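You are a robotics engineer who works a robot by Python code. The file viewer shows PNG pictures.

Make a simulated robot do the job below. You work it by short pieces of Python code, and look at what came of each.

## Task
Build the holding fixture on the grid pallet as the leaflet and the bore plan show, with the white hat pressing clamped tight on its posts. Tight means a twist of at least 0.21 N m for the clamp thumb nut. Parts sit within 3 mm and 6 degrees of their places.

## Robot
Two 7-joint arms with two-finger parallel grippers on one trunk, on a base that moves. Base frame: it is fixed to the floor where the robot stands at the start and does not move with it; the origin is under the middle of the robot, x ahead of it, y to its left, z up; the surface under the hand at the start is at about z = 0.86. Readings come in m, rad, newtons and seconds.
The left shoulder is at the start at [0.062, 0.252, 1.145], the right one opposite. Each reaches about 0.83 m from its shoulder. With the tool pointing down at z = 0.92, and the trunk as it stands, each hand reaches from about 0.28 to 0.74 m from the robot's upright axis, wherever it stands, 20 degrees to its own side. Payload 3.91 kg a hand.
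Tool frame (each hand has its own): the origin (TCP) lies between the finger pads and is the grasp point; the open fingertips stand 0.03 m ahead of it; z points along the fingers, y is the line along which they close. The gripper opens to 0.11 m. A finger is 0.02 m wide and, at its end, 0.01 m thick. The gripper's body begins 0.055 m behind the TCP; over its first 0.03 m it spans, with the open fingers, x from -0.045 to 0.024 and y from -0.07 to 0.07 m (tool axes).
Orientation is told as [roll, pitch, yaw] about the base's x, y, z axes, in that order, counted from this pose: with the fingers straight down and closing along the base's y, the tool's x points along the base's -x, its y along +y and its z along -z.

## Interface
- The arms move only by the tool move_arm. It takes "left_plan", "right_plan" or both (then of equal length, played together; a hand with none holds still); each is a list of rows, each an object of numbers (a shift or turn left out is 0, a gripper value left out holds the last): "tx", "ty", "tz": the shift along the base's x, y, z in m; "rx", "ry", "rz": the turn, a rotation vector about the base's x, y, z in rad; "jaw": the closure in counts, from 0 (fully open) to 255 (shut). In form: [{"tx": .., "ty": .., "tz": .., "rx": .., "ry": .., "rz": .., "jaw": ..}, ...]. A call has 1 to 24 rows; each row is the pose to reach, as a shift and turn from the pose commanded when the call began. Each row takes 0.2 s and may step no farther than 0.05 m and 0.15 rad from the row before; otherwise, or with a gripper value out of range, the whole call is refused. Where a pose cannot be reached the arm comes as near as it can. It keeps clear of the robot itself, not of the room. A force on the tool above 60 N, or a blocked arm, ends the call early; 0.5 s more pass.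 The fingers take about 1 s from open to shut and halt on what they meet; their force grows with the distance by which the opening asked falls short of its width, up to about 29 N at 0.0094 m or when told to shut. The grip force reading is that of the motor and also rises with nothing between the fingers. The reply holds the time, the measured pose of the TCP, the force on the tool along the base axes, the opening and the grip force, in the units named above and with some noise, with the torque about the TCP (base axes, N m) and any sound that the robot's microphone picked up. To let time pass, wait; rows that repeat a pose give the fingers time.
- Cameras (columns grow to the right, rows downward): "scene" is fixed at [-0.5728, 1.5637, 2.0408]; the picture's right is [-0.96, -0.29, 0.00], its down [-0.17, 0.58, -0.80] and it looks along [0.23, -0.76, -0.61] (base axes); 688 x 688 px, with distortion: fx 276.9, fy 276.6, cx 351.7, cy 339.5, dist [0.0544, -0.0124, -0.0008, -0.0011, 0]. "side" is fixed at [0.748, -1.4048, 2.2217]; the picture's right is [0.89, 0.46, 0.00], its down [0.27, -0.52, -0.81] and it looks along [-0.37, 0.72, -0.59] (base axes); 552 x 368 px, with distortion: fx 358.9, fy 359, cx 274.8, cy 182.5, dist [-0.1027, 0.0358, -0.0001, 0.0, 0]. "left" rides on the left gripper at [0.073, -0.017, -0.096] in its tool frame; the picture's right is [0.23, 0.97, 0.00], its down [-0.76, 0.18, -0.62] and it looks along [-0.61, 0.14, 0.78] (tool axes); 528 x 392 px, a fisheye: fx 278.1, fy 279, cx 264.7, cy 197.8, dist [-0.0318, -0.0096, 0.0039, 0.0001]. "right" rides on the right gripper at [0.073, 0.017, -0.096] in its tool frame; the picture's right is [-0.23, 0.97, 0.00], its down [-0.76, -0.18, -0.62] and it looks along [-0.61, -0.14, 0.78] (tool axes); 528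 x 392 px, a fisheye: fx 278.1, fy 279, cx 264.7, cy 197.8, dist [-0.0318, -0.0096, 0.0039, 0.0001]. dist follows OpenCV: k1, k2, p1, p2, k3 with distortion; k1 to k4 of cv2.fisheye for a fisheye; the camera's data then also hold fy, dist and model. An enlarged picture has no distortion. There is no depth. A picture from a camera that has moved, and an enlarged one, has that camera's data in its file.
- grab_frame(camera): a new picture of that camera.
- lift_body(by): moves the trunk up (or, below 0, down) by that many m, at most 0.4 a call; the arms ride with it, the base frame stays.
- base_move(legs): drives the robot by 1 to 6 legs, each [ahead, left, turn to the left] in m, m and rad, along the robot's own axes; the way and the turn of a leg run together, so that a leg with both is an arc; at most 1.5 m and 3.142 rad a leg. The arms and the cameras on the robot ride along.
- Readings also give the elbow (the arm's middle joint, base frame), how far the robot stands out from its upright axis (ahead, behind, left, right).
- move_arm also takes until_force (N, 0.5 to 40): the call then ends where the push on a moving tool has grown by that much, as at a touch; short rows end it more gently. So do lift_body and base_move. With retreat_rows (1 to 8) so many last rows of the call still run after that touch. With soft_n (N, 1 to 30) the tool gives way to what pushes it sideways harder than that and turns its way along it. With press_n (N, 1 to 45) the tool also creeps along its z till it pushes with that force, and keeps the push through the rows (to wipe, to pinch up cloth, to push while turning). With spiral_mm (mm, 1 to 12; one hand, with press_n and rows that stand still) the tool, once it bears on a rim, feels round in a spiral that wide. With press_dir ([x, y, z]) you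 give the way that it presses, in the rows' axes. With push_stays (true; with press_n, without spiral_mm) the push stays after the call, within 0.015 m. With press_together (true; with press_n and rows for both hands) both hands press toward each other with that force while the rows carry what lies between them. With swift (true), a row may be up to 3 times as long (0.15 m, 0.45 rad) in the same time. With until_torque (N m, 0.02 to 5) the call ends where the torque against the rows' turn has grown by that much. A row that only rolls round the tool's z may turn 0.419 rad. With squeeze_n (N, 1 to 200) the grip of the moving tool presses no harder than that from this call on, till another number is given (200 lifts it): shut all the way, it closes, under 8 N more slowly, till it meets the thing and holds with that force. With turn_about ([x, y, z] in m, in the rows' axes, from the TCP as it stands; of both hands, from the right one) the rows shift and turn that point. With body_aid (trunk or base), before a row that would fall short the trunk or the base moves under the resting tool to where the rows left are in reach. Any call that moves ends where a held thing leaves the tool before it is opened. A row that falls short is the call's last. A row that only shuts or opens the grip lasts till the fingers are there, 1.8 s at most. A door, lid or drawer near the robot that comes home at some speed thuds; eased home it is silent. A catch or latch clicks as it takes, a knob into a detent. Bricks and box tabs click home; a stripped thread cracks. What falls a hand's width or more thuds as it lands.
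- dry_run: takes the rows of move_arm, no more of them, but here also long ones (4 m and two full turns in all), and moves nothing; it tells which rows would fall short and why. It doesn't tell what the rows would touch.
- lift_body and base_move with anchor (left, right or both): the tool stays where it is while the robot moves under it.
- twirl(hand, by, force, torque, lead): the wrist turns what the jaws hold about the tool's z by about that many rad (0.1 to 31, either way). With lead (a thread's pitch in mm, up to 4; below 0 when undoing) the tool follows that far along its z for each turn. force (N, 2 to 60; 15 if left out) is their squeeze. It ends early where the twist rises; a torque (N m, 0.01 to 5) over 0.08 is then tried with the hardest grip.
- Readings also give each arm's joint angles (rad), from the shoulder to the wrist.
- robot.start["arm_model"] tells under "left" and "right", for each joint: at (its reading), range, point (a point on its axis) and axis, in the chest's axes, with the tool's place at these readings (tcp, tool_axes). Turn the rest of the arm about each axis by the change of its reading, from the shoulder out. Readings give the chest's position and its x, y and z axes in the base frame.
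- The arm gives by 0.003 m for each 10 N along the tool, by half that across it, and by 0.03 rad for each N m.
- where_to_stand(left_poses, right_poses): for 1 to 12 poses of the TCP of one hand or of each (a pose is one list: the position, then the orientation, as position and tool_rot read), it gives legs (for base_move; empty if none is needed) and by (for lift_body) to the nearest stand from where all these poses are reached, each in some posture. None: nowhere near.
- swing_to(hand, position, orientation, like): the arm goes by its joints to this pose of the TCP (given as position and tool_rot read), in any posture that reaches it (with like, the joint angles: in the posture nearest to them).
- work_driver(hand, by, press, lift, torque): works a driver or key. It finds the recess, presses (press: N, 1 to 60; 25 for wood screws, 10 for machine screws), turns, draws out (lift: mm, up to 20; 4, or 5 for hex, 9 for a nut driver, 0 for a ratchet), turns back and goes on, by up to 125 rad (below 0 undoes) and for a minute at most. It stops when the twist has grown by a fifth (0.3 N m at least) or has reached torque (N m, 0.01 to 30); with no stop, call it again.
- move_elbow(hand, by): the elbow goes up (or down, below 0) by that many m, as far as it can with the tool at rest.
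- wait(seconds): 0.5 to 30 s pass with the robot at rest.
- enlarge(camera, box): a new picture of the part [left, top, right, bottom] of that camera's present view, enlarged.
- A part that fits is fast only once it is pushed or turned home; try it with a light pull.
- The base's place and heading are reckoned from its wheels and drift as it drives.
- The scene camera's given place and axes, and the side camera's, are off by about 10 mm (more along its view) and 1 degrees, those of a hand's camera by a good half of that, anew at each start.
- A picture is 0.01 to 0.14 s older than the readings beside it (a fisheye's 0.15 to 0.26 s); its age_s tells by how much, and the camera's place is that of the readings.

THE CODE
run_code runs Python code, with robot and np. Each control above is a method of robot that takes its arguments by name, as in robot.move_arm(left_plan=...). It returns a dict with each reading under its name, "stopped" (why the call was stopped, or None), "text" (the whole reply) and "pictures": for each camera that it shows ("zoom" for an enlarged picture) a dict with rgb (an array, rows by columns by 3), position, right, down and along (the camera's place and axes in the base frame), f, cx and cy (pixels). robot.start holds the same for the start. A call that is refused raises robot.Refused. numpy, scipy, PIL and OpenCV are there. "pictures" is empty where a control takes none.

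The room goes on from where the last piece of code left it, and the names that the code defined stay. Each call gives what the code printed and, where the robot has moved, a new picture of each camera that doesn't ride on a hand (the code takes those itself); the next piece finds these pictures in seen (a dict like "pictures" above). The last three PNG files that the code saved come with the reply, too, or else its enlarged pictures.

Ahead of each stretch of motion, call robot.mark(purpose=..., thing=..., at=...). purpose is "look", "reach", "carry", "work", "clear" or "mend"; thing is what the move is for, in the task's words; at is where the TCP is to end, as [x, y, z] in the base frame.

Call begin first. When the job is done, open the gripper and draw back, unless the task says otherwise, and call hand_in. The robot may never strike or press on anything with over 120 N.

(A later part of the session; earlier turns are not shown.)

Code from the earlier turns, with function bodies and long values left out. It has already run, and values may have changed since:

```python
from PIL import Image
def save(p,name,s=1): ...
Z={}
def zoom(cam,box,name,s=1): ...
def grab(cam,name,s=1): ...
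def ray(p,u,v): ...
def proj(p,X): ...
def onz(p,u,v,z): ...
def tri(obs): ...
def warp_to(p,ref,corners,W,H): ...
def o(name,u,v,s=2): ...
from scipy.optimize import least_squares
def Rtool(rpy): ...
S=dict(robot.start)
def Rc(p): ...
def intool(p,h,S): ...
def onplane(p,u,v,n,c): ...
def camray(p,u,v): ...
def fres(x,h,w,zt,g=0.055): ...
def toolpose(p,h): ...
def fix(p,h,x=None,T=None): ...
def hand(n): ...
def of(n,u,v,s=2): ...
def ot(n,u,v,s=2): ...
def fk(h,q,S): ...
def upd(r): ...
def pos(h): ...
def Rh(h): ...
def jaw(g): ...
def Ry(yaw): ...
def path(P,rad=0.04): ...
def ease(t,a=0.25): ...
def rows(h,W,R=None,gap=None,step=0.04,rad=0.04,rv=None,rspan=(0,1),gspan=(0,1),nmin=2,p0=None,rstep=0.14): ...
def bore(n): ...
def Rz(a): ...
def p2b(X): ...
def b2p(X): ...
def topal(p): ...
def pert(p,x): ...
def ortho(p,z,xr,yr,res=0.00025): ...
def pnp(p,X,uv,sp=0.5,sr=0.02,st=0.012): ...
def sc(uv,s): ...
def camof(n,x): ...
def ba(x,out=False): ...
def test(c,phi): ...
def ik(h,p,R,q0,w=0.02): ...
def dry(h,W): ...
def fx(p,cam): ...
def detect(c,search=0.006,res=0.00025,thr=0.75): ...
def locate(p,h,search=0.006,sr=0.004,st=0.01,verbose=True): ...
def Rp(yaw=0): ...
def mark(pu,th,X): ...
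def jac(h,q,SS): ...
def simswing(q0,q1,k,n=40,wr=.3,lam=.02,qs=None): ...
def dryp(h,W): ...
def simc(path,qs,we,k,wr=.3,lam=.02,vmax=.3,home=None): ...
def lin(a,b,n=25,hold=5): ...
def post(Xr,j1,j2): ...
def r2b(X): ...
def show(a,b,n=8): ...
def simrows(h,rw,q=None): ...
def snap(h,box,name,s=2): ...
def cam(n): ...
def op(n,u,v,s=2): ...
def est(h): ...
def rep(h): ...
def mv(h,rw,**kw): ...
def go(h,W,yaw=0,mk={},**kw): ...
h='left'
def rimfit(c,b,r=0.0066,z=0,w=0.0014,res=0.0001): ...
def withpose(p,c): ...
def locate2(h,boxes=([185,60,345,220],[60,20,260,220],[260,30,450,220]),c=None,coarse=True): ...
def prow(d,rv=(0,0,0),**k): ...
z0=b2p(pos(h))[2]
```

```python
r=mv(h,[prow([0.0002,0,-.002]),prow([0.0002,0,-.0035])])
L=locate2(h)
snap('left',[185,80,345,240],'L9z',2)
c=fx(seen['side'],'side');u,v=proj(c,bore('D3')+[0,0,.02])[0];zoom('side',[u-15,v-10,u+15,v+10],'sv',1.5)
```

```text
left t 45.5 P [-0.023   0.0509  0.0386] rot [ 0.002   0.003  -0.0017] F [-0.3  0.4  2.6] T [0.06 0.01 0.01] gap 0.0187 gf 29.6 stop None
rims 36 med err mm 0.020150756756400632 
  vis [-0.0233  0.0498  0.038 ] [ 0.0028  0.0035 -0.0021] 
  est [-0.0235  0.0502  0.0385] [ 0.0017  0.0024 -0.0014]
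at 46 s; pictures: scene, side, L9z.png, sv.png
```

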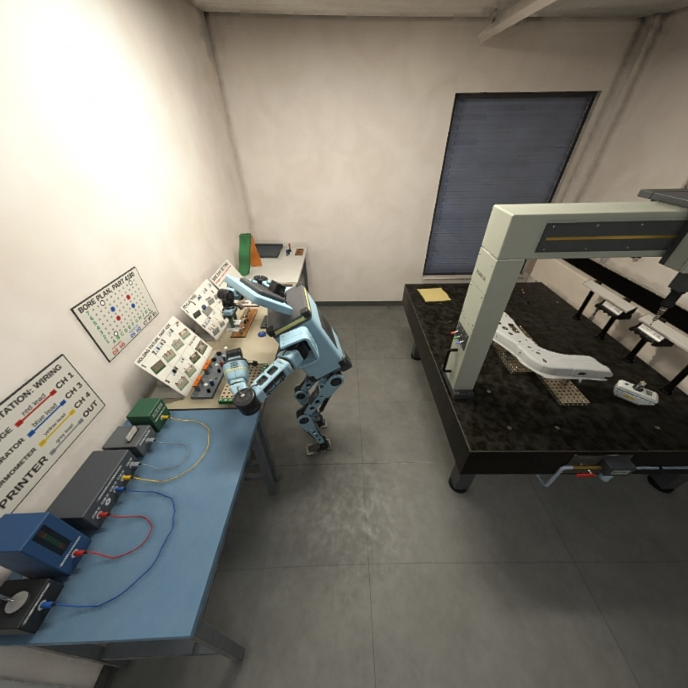

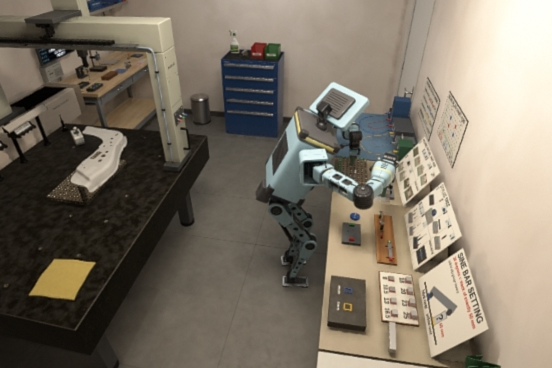

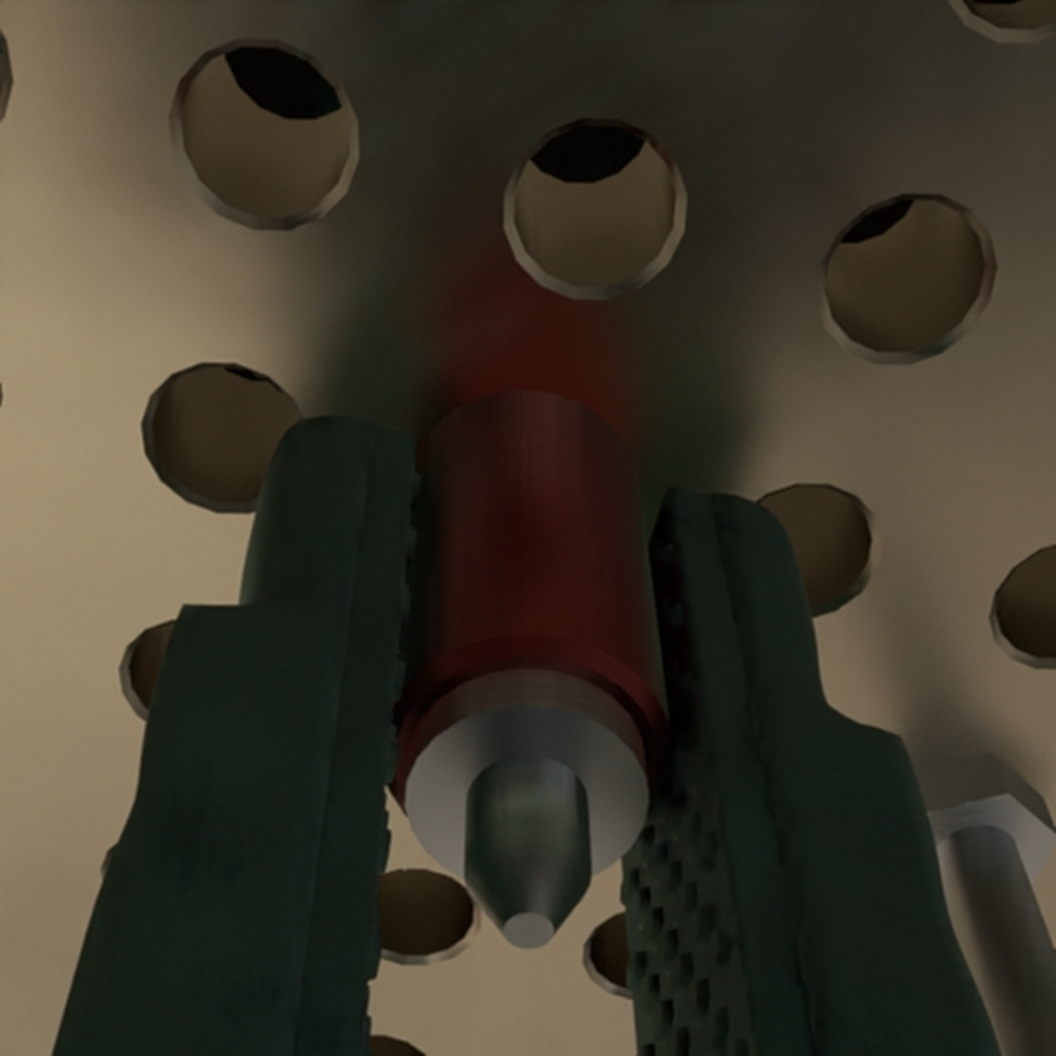

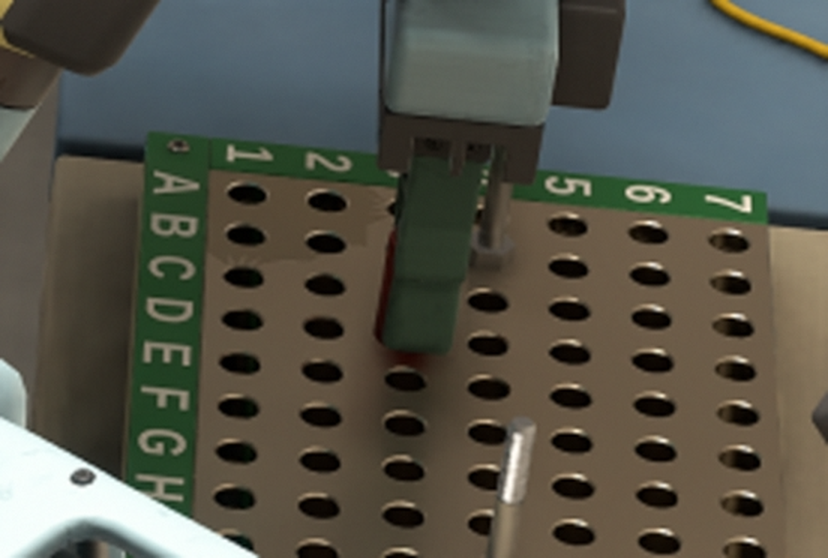

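```python
c=withpose(Z['L9z'],L['c'])
for uv in((525,391),(462,405),(590,408)):
    X=onz(c,*sc(uv,2),0);print(X,np.linalg.norm(X-bore('D3')))
print(onplane(c,*sc((527,802),2),[1,0,0],-.025),onplane(c,*sc((528.5,930),2),[1,0,0],-.025))
mark('clear','red post',bore('D3')+[0,0,.11])
r=mv(h,[dict(jaw=jaw(.036))])
mark('reach','blue post',[.1605,-.1742,.036])
p0=b2p(est(h))
r=go(h,[[p0[0],p0[1],.118],[.13,-.10,.122],[.16,-.1742,.105]],rad=.035,step=.045)
print(S['left_joint angles'])
snap('left',[185,60,345,220],'L10z')
```

```text
[-0.0346  0.0481  0.    ] 0.009841230843641519
[-0.0323  0.0433  0.    ] 0.009913494178154413
[-0.0343  0.0536  0.    ] 0.010002459706869306
[-0.025   0.0499  0.0404] [-0.025   0.0498  0.0525]
left t 46.1 P [-0.0228  0.0516  0.0381] rot [ 0.002   0.003  -0.0037] F [-0.3 -0.   0. ] T [ 0.01 -0.    0.  ] gap 0.0356 gf 0.1 stop None
left t 48.6 P [ 0.1575 -0.1744  0.105 ] rot [-0.003   0.004  -0.0017] F [-0.6 -0.   0. ] T [ 0.03 -0.03  0.02] gap 0.0356 gf 0.1 stop None
[1.979, -0.051, -1.415, 1.251, 1.485, -1.705, 1.087]
at 49 s; pictures: scene, side, L10z.png
```

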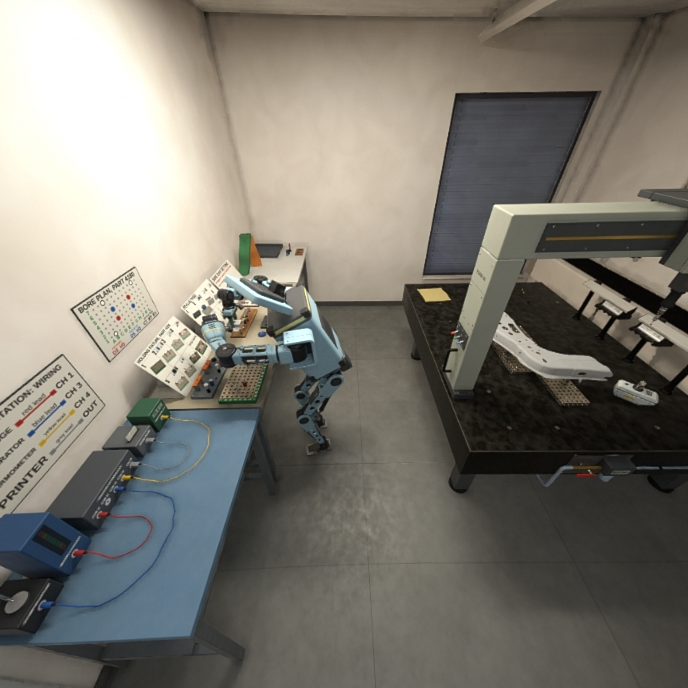

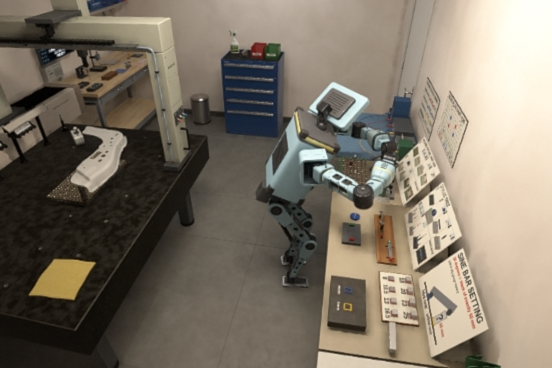

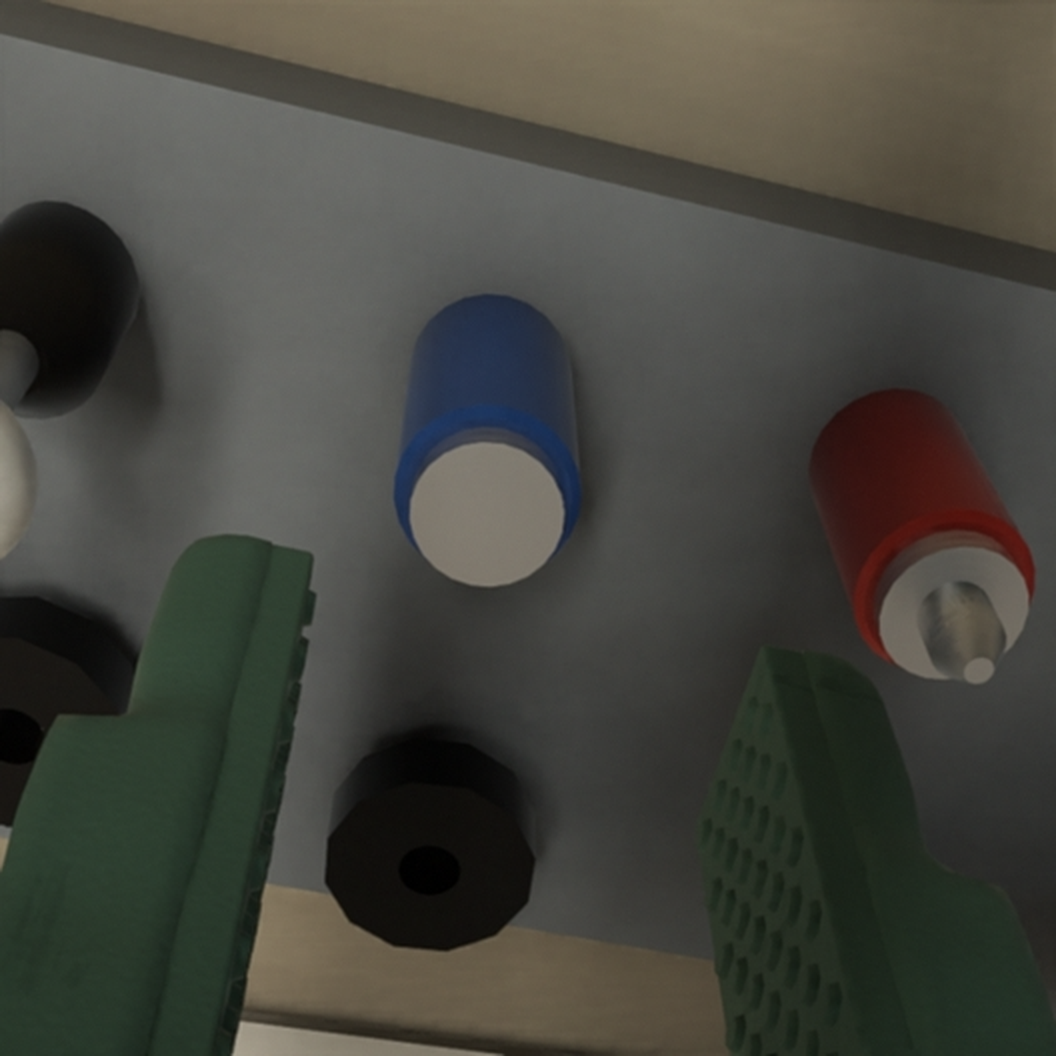

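```python
X=onz(*op('L10z',487.5,515),.0348);Xr1=onz(*op('L10z',978,671),.047);print(X,Xr1,onz(*op('L10z',430,870),.0122),np.linalg.norm(onz(*op('L10z',325,865),.0122)-onz(*op('L10z',535,865),.0122)))
r=go(h,[[X[0],X[1],.036]],step=.025)
r=mv(h,[dict(jaw=255)])
assert .017<S['left_finger_gap']<.021
zg=b2p(est(h))[2];print(zg)
b=bore('H3')
mark('carry','blue post',b+[0,0,.041])
p0=b2p(est(h))
r=go(h,[[p0[0],p0[1],.13],[.05,-.075,.13],b+[0,0,.11],b+[0,0,.07]],rad=.035,step=.045)
L=locate2(h)
snap('left',[185,80,345,240],'L11z')
```

```text
[ 0.1604 -0.1776  0.0348] [ 0.1605 -0.1258  0.047 ] [ 0.2244 -0.1723  0.0122] 0.02928947765201463
left t 50.5 P [ 0.1625 -0.1768  0.0377] rot [-0.003  -0.006   0.0063] F [0.1 0.9 0.1] T [0.03 0.   0.  ] gap 0.0356 gf 0.0 stop None
left t 51.3 P [ 0.1618 -0.1759  0.0375] rot [ 0.004  -0.004   0.0093] F [0.1 6.4 1.7] T [ 0.22 -0.05 -0.03] gap 0.0188 gf 28.9 stop None
0.036964019861939534
left t 53.9 P [-0.0246 -0.0509  0.0689] rot [-0.005   0.     -0.0047] F [-0.2  0.3 -0.8] T [-0.02  0.03  0.01] gap 0.0188 gf 28.9 stop None
rims 42 med err mm 0.02731779333954576 
  vis [-0.0253 -0.0521  0.0692] [-0.0018  0.0006 -0.0038] 
  est [-0.0252 -0.0513  0.0685] [-0.0046 -0.0004 -0.0046]
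at 54 s; pictures: scene, side, L11z.png
```

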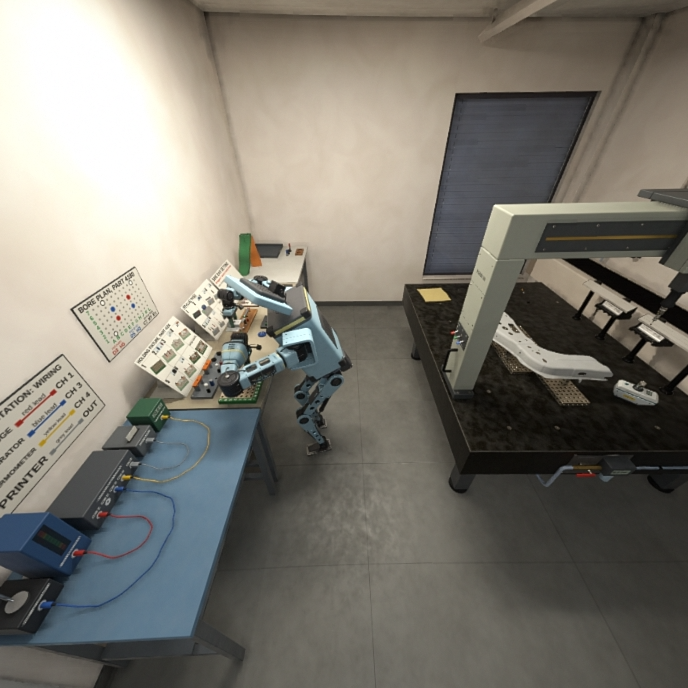

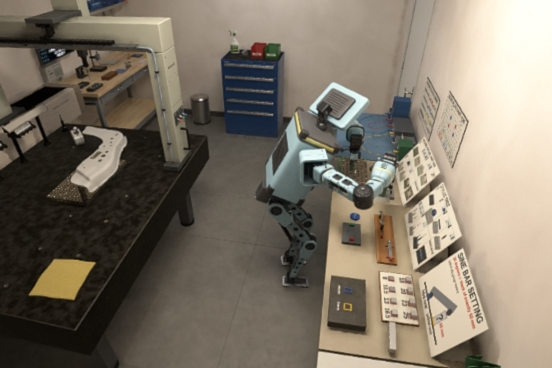

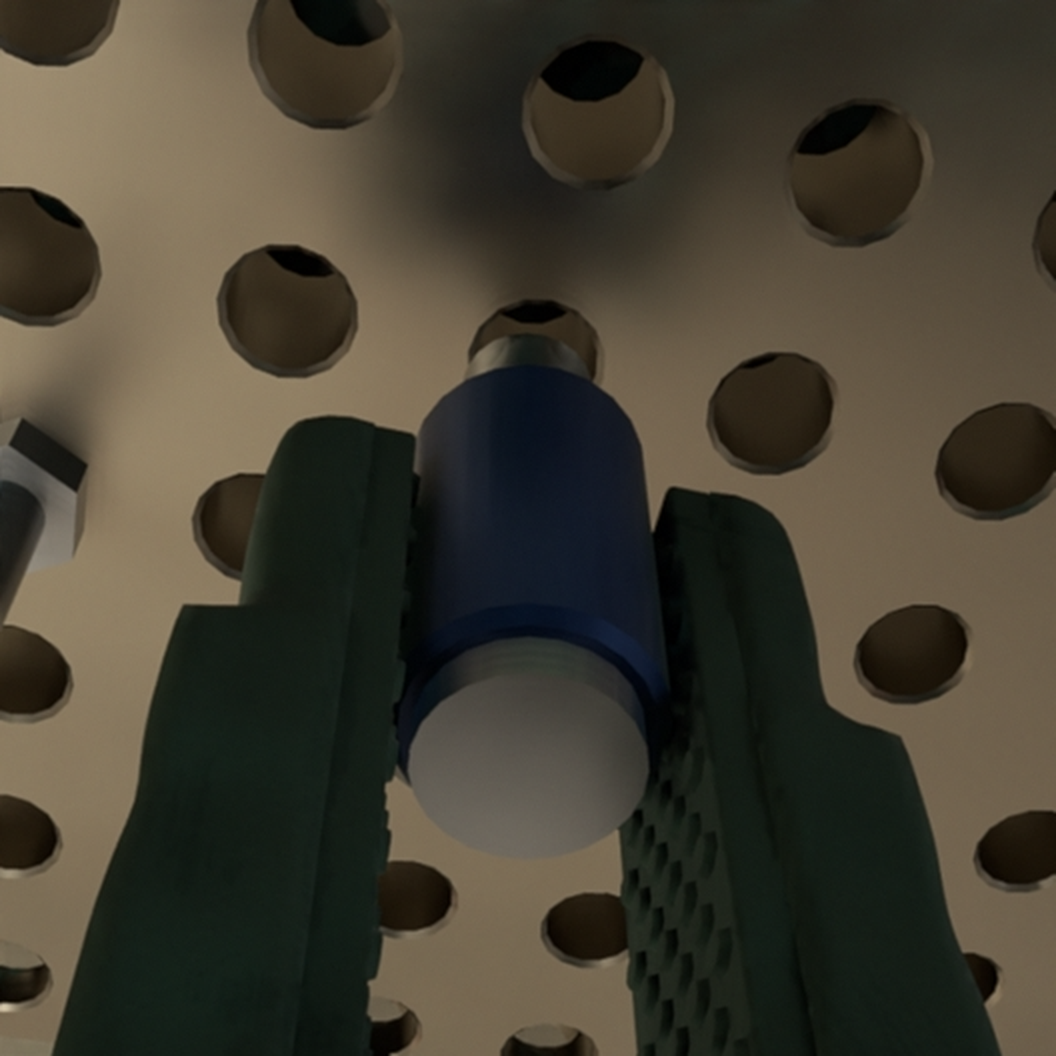

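```python
def circ_res(p,pts,C,r,n=(0,0,1)):
    n=np.array(n,float);return [np.linalg.norm(onplane(p,*sc(uv,2),n,n@C)-C)-r for uv in pts]
def ctool(n): return fix(Z[n],hand(n),T=(np.eye(3),np.zeros(3)))
def postfit(n,top,base,zp=-.001,sz=.001):
    p=ctool(n)
    s=least_squares(lambda x:np.r_[np.array(circ_res(p,top,x[:3],.00795)+circ_res(p,base,x[:3]+[x[3],x[4],.0403],.0099))/.0001,x[3:5]/.0005,(x[2]-zp)/sz],[0,0,0,0,0],x_scale=.001)
    x=s.x;print('post in hand',x,s.fun.round(1));return x[:3]+np.array([x[3],x[4],.0403])*54/40.3,x[2]+.0403
postfit('L9z',[(405,795),(649,797),(527,707)],[(525,391),(462,405),(590,408)],-.0024)
tip,zb=postfit('L11z',[(408,762),(650,764),(529,672),(529,859)],[(527,365),(465,381),(590,383),(430,412),(625,412)])
def insert(h,L,tip,zb,b,F=8,extra=.003):
    T=L['t']+L['R']@tip;d=b-T;print('tip',T,'corr',d[:2]);assert np.abs(d[:2]).max()<.006
    dz=L['t'][2]-zb+extra;n=int(np.ceil(dz/.0045))
    rw=[prow([d[0]*min(1,.6*i),d[1]*min(1,.6*i),-dz*i/n]) for i in range(1,n+1)]
    return mv(h,rw,until_force=F)
r=insert(h,L,tip,zb,bore('H3'))
snap('left',[185,80,345,240],'L12z',1.2)
```

```text
post in hand [ 0.0018  0.0001 -0.0029  0.      0.0001] [ 0.2  0.2 -0.  -0.7  0.4  0.4  0.1  0.1 -0.5]
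post in hand [ 0.0029  0.     -0.0004  0.0001  0.0002] [ 0.4  0.3 -0.8 -0.7  0.3  0.2 -0.9 -0.2  0.6  0.1  0.4  0.6]
tip [-0.0283 -0.0519  0.0156] corr [0.0033 0.0019]
left t 56.3 P [-0.022  -0.0496  0.0411] rot [-0.003  -0.004  -0.0037] F [ 0.3 -0.5  1.9] T [-0.01 -0.01  0.  ] gap 0.0188 gf 29.1 stop stopped in row 8 (left hand): the force on the tool changed by as much as was asked; the commanded pose now lies on the row's line, as far along as the tool got
    ["stopped in row 8 (left hand): the force on the tool changed by as much as was asked; the commanded pose now lies on the row's line, as far along as the tool got"]
at 56 s; pictures: scene, side, L12z.png
```

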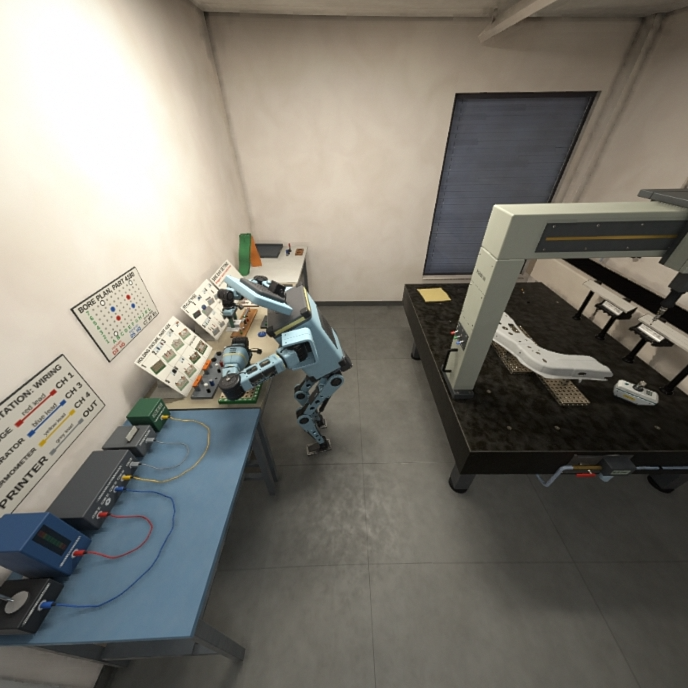

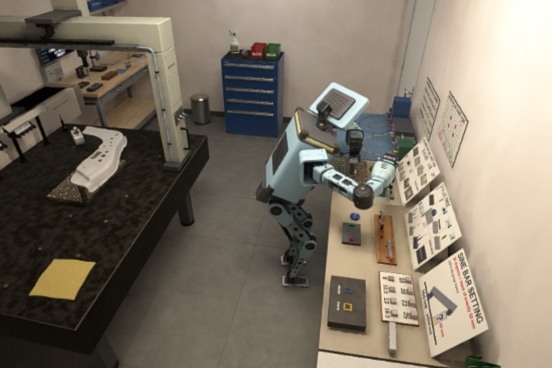

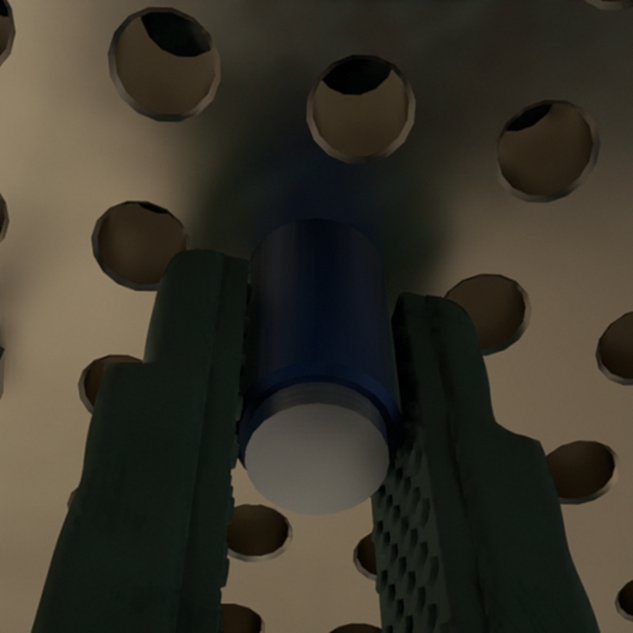

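```python
L=locate2(h);assert abs(L['t'][2]-zb)<.0015
mark('clear','blue post',bore('H3')+[0,0,.10])
r=mv(h,[dict(jaw=jaw(.036))])
G=np.array([.1592,.0343,.037])
mark('reach','blue post',G)
p0=b2p(est(h))
r=go(h,[[p0[0],p0[1],.118],[G[0],G[1],.118],G],rad=.045,step=.042)
print(b2p(est(h)))
snap('left',[185,80,345,240],'L13z')
```

```text
rims 29 med err mm 0.02196756562311553 
  vis [-0.0223 -0.0504  0.0406] [-0.0025 -0.005  -0.0045] 
  est [-0.0223 -0.0505  0.0412] [-0.0033 -0.0047 -0.0029]
left t 57.4 P [-0.0229 -0.0508  0.0421] rot [-0.005  -0.006  -0.0037] F [-0.1  0.2  0.6] T [-0.01  0.    0.  ] gap 0.0358 gf 0.1 stop None
left t 60.0 P [0.1596 0.0345 0.038 ] rot [-0.004   0.002  -0.0057] F [-0.4 -0.3 -0.1] T [ 0.02  0.01 -0.02] gap 0.0358 gf 0.0 stop None
[0.1604 0.035  0.0371]
at 60 s; pictures: scene, side, L13z.png
```

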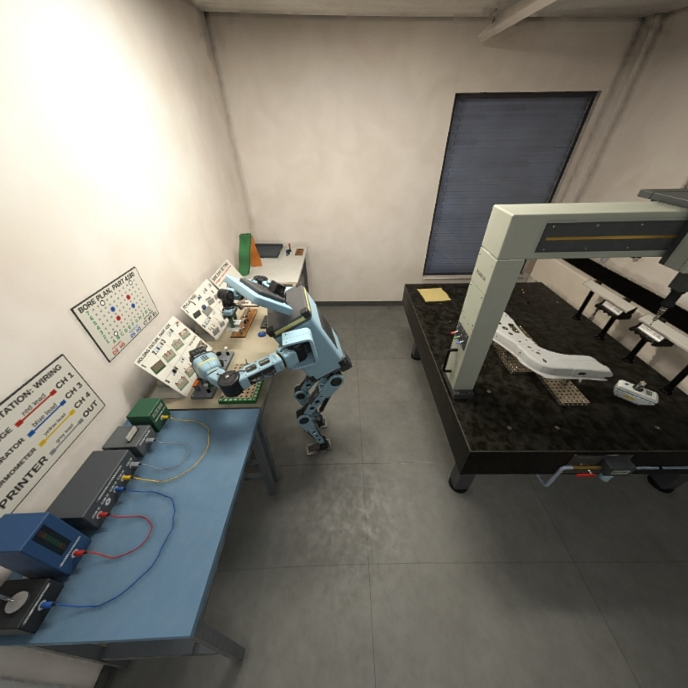

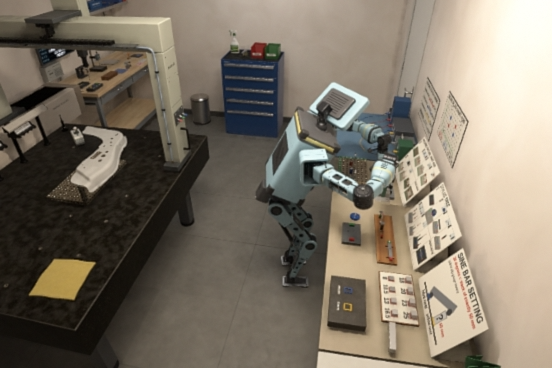

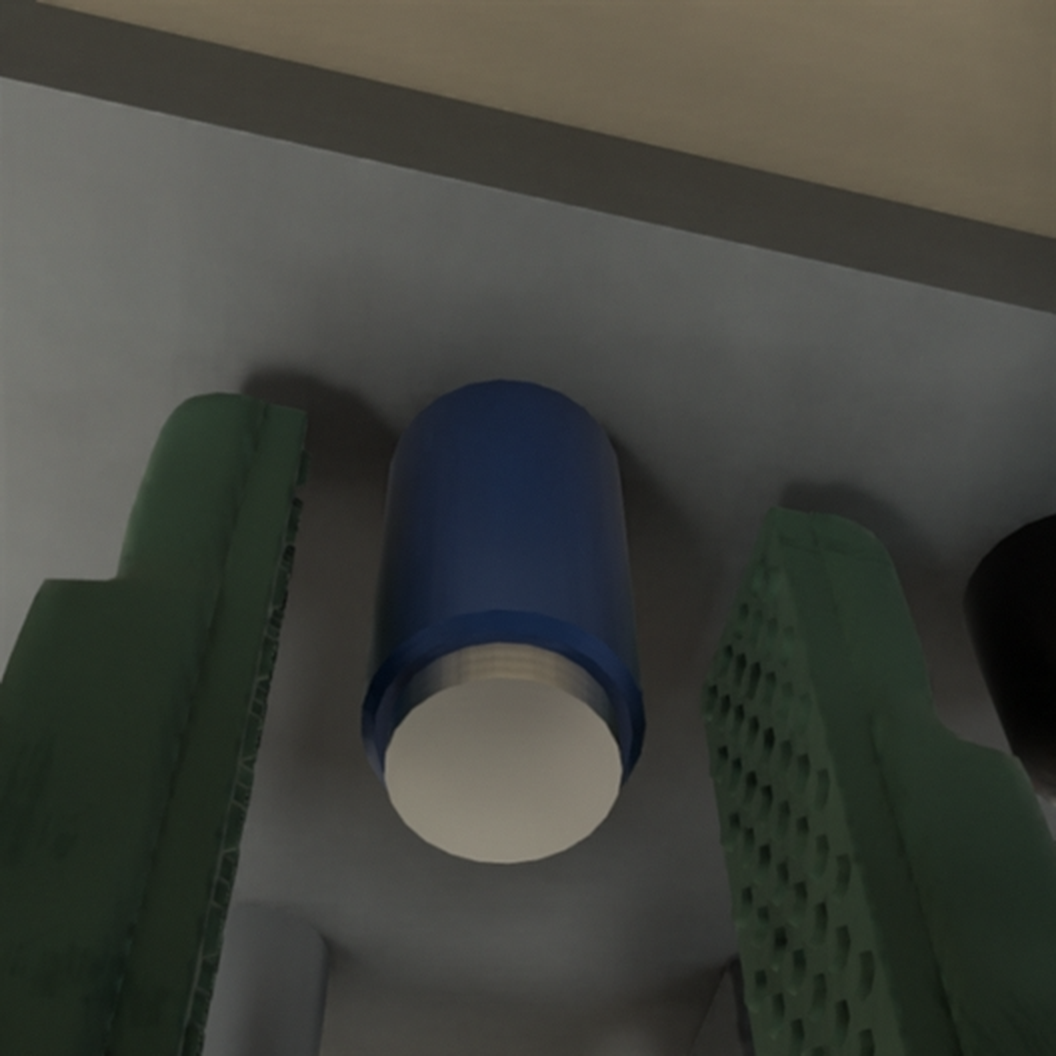

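```python
tip,zb=postfit('L13z',[(384,768),(623,770),(504,677),(504,863)],[(507,380),(445,396),(568,397),(408,428),(605,430)],0)
r=mv(h,[prow([0,tip[1],0],jaw=jaw(.027)),prow([0,tip[1],0],jaw=255)])
assert .017<S['left_finger_gap']<.021
b=bore('D5')
mark('carry','blue post',b+[0,0,.041])
p0=b2p(est(h));o_=np.array([tip[0],.001,0])
r=go(h,[[p0[0],p0[1],.098],b+o_+[0,0,.098],b+o_+[0,0,.07]],rad=.035,step=.04)
L=locate2(h)
snap('left',[185,80,345,240],'L14z')
```

```text
post in hand [ 0.0015 -0.0014  0.0004 -0.0006  0.0003] [ 0.3  0.2  0.  -0.2  0.1 -0.4 -0.4  0.2  0.3 -1.2  0.6  0.4]
left t 60.7 P [0.1613 0.0343 0.0381] rot [-0.004   0.     -0.0027] F [-0.2 -0.1  1.1] T [-0.01  0.    0.02] gap 0.0193 gf 29.1 stop None
left t 62.5 P [0.025  0.0514 0.0697] rot [ 0.005   0.009  -0.0037] F [-0.1  0.6 -0.1] T [-0.04  0.    0.01] gap 0.0193 gf 29.0 stop None
rims 41 med err mm 0.026119925691271695 
  vis [0.0249 0.0509 0.0702] [ 0.0057  0.0071 -0.002 ] 
  est [0.0241 0.0509 0.0687] [ 0.005   0.0092 -0.0021]
at 63 s; pictures: scene, side, L14z.png
```

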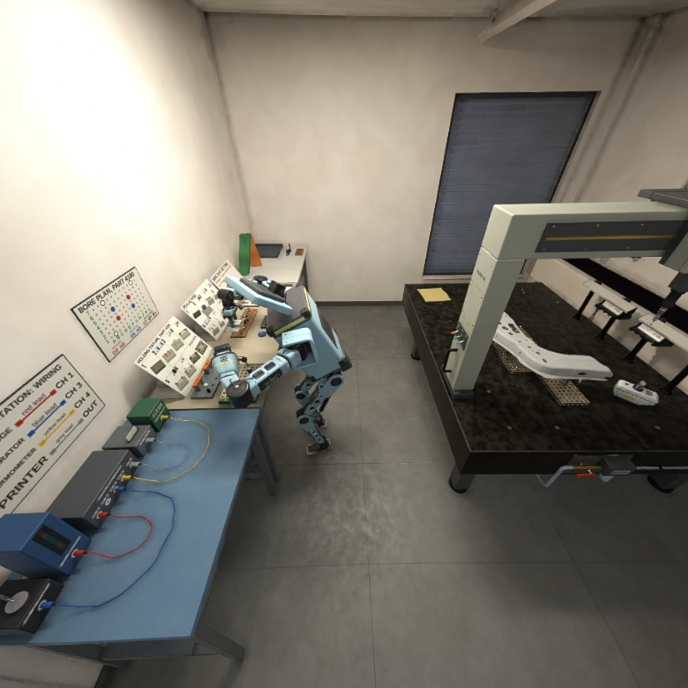

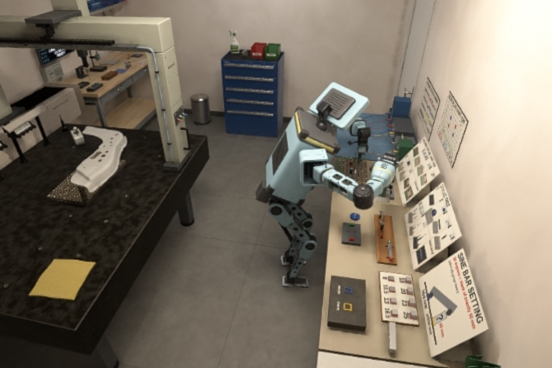

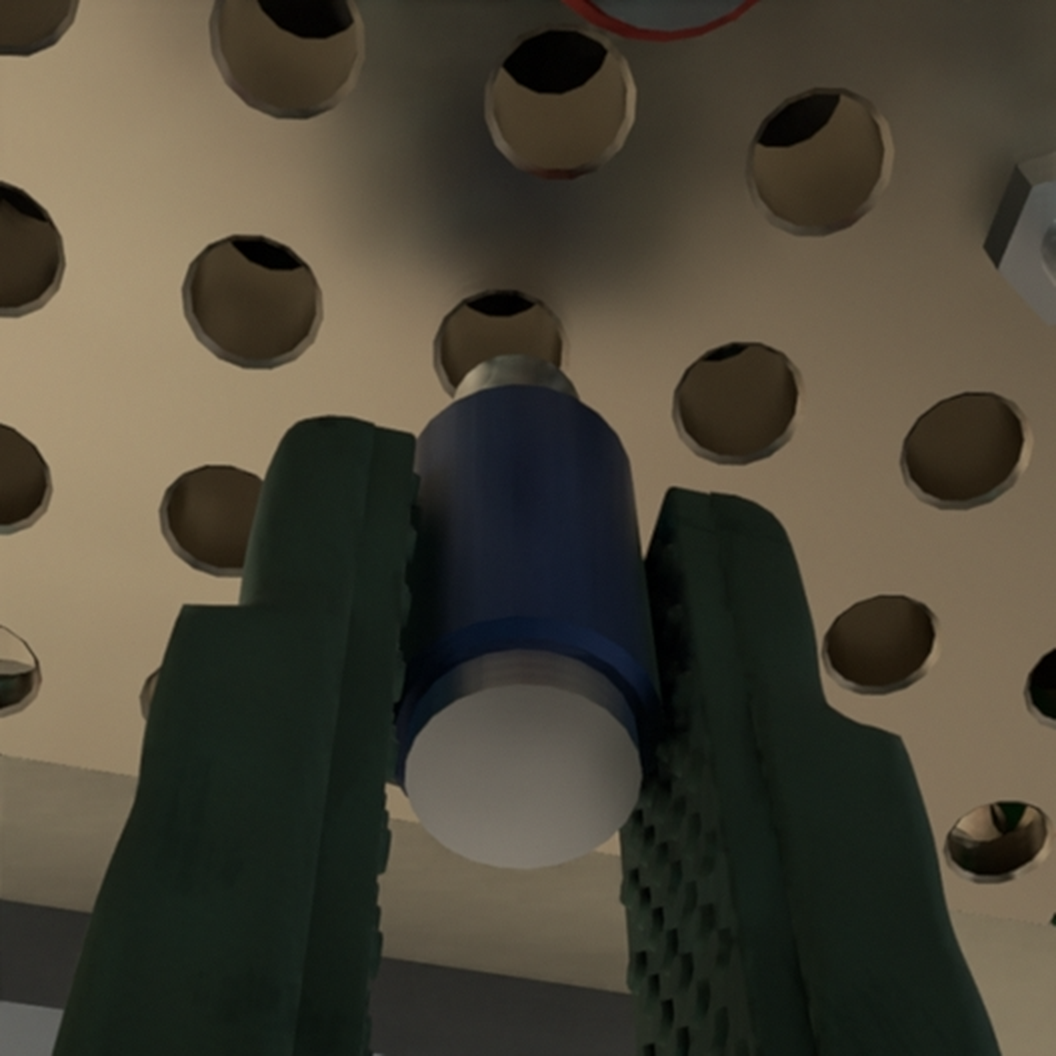

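```python
tip,zb=postfit('L14z',[(404,775),(643,777),(524,683),(524,869)],[(519,385),(455,401),(580,402),(421,430),(617,435)],0)
r=insert(h,L,tip,zb,bore('D5'),extra=.002)
L=locate2(h);assert abs(L['t'][2]-zb)<.0015
mark('clear','blue post',bore('D5')+[0,0,.10])
r=mv(h,[dict(jaw=jaw(.036))])
G=np.array([.1588,-.1232,.037])
mark('reach','red post',G)
p0=b2p(est(h))
r=go(h,[[p0[0],p0[1],.118],[G[0],G[1],.118],G],rad=.04,step=.042)
print(b2p(est(h)))
snap('left',[185,80,345,240],'L15z')
```

```text
post in hand [ 0.0015 -0.      0.0001 -0.0007 -0.0001] [ 0.2  0.3  0.2 -0.  -0.2 -0.1 -0.5  0.3  0.5 -1.3 -0.2  0.1]
tip [0.0239 0.051  0.0162] corr [ 0.0011 -0.001 ]
left t 64.2 P [0.026  0.05   0.0573] rot [ 0.005   0.011  -0.0047] F [-1.   0.3  0.7] T [0.04 0.06 0.01] gap 0.0193 gf 28.8 stop stopped in row 6 (left hand): the force on the tool changed by as much as was asked; the commanded pose now lies on the row's line, as far along as the tool got
    ["stopped in row 6 (left hand): the force on the tool changed by as much as was asked; the commanded pose now lies on the row's line, as far along as the tool got"]
rims 33 med err mm 0.02790553843430924 
  vis [0.0259 0.0494 0.0557] [ 0.0072  0.007  -0.0032] 
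  est [0.0256 0.0502 0.0565] [ 0.0055  0.0111 -0.0029]
Traceback (most recent call last):
  File "code51", line 4, in <module>
    L=locate2(h);assert abs(L['t'][2]-zb)<.0015
                        ^^^^^^^^^^^^^^^^^^^^^^^
AssertionError
at 64 s; pictures: scene, side, 268_zoom.png, 269_zoom.png, 270_zoom.png
```

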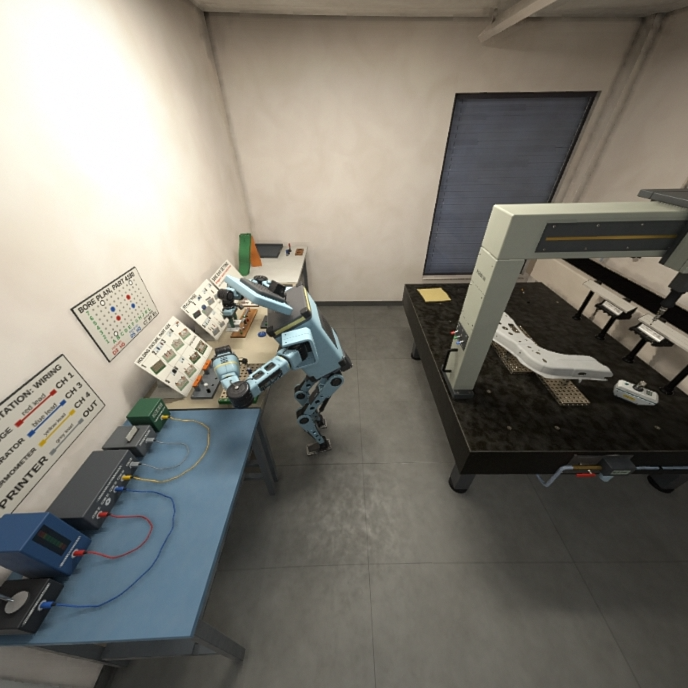

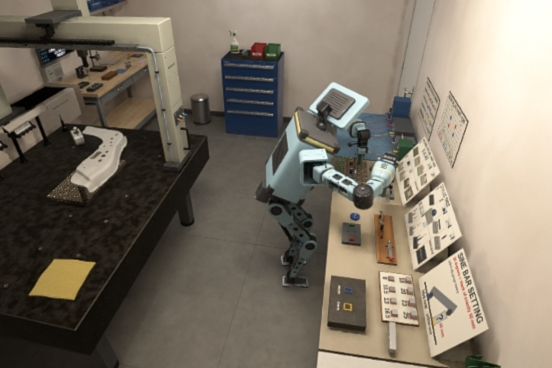

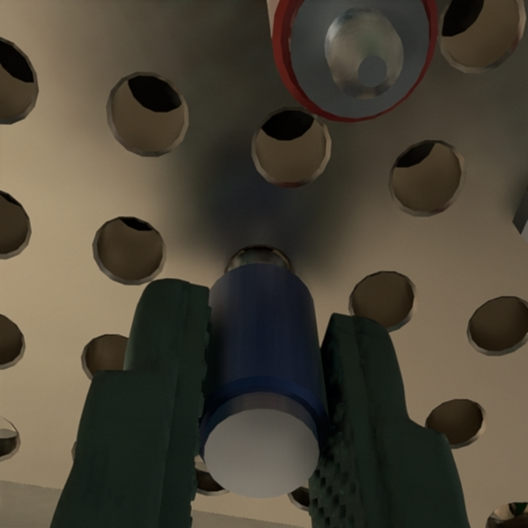

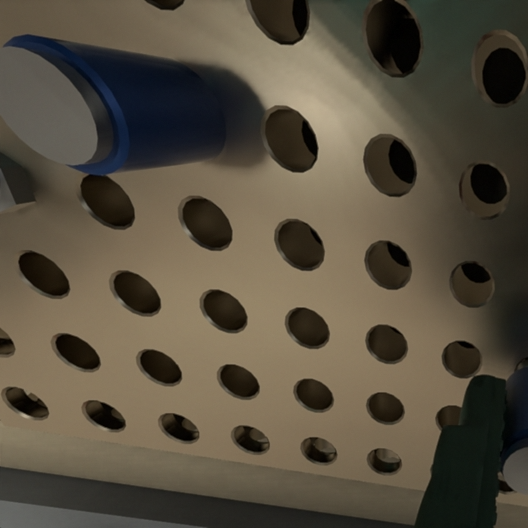

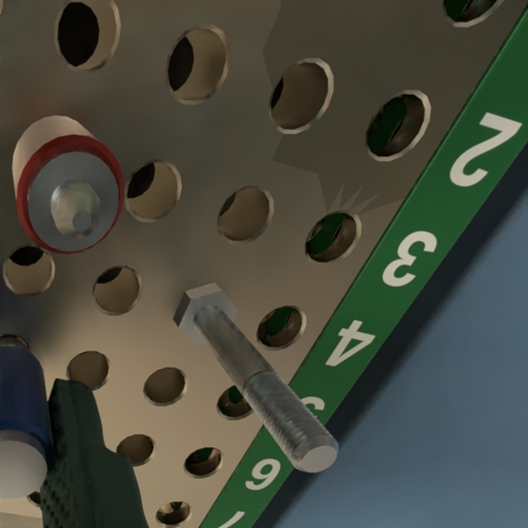

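```python
snap('left',[230,110,295,175],'L15a',2)
c=withpose(Z['L15a'],L['c'])
from PIL import ImageDraw
def overlay(n,c,circles,s=2,gain=2.0,out='ov.png'):
    im=Image.fromarray(np.clip(np.asarray(Z[n]['rgb']).astype(float)*gain,0,255).astype(np.uint8));im=im.resize((im.width*s,im.height*s),Image.LANCZOS);d=ImageDraw.Draw(im)
    th=np.linspace(0,2*np.pi,48)
    for C,r_,col in circles:
        for u,v in (proj(c,np.array(C)+r_*np.c_[np.cos(th),np.sin(th),0*th])+.5)*s-.5: d.ellipse([u-1,v-1,u+1,v+1],fill=col)
    im.save(out)
T=L['t']+L['R']@tip;print(T)
overlay('L15a',c,[(bore('D5'),.0069,'lime'),([T[0],T[1],.001],.0059,'red'),([T[0],T[1],.0155],.0099,'yellow')])
cs_=fx(seen['side'],'side');u,v=proj(cs_,bore('D5')+[0,0,.01])[0];zoom('side',[u-12,v-8,u+12,v+8],'sv',1.5)
```

```text
[0.0248 0.0496 0.0016]
at 64 s; pictures: L15a.png, ov.png, sv.png
```

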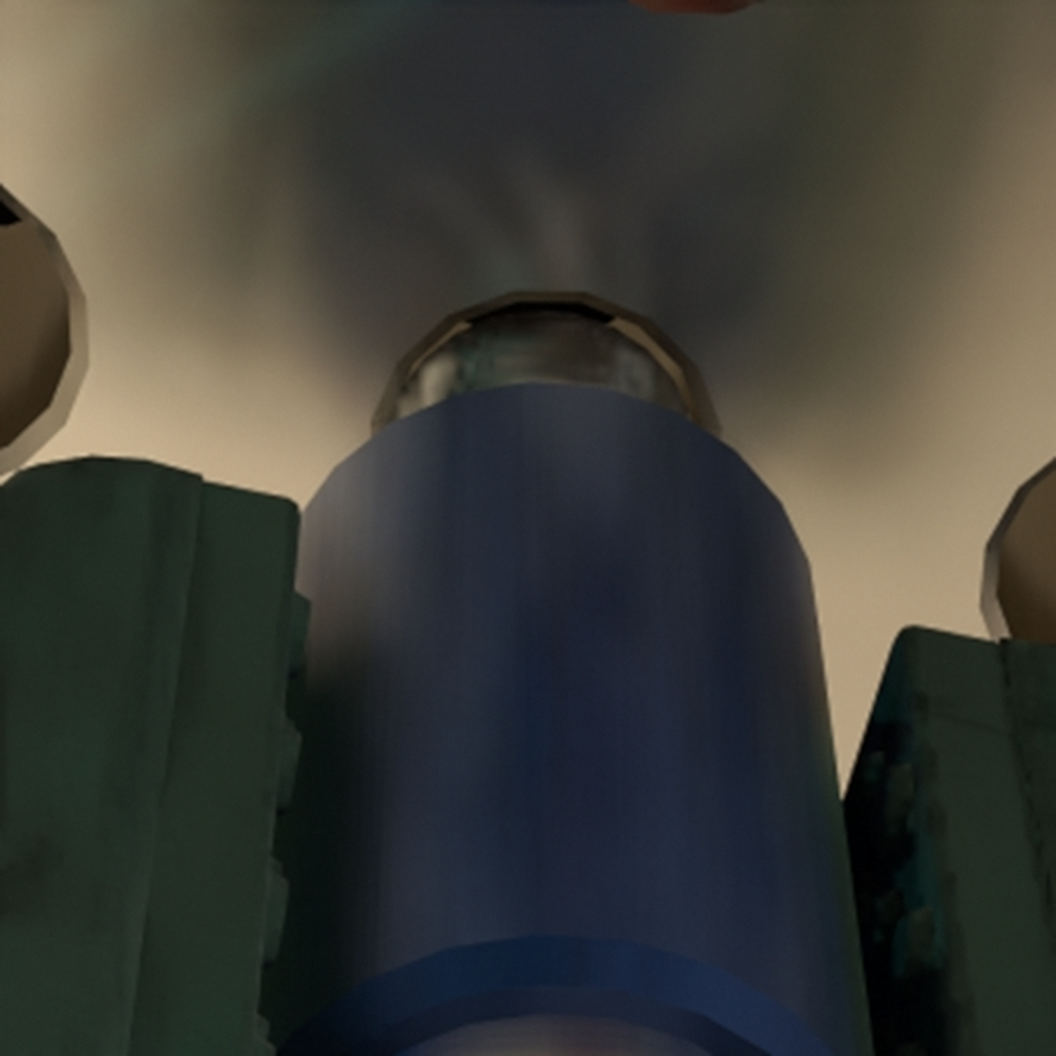

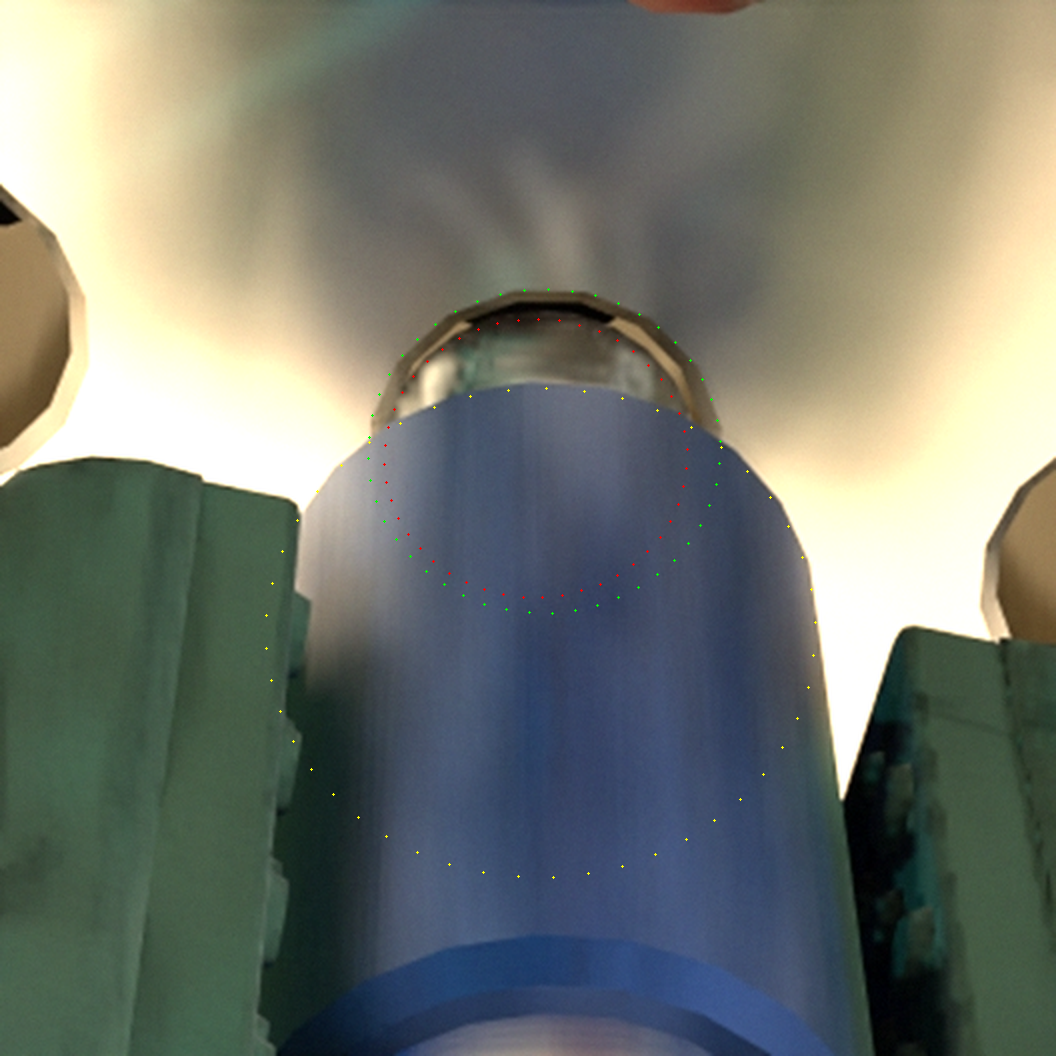

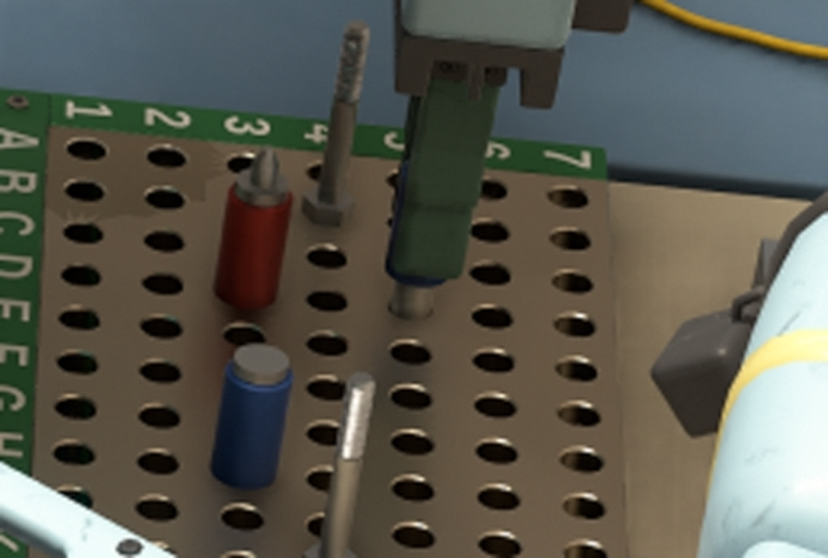

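```python
def finish(h,zb):
    if b2p(pos(h))[2]>zb+.004:
        r=mv(h,[prow([0,0,0])]*3,press_n=10,spiral_mm=2.5)
    L=locate2(h);assert abs(L['t'][2]-zb)<.0018;return L
rw=[prow([0,.0004,.0003]),prow([0,.0004,-.001])]+[prow([0,.0004,-z]) for z in(.004,.008,.012,.015,.0175)]
r=mv(h,rw,until_force=8)
L=finish(h,zb)
mark('clear','blue post',bore('D5')+[0,0,.10])
r=mv(h,[dict(jaw=jaw(.036))])
G=np.array([.1588,-.1232,.037])
mark('reach','red post',G)
p0=b2p(est(h))
r=go(h,[[p0[0],p0[1],.118],[G[0],G[1],.118],G],rad=.04,step=.042)
print(b2p(est(h)))
snap('left',[185,80,345,240],'L15z')
```

```text
left t 66.4 P [0.0263 0.0497 0.0431] rot [ 0.005   0.009  -0.0047] F [-1.1  1.3  1. ] T [ 0.    0.01 -0.04] gap 0.0193 gf 29.3 stop stopped in row 7 (left hand): the force on the tool changed by as much as was asked; the commanded pose now lies on the row's line, as far along as the tool got
    ["stopped in row 7 (left hand): the force on the tool changed by as much as was asked; the commanded pose now lies on the row's line, as far along as the tool got"]
rims 31 med err mm 0.028920941794177354 
  vis [0.0259 0.0496 0.0415] [ 0.0056  0.0083 -0.003 ] 
  est [0.0261 0.0498 0.0425] [ 0.0049  0.0092 -0.0035]
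left t 67.0 P [0.0266 0.0496 0.0431] rot [ 0.005   0.009  -0.0047] F [ 0.1  0.5 -0.7] T [-0.01  0.    0.02] gap 0.0361 gf 0.1 stop None
left t 69.6 P [ 0.1593 -0.1223  0.0374] rot [-0.004   0.001   0.0013] F [ 0.1 -0.2  0.7] T [0.01 0.01 0.  ] gap 0.0361 gf 0.1 stop None
[ 0.1591 -0.122   0.0368]
at 70 s; pictures: scene, side, L15z.png
```

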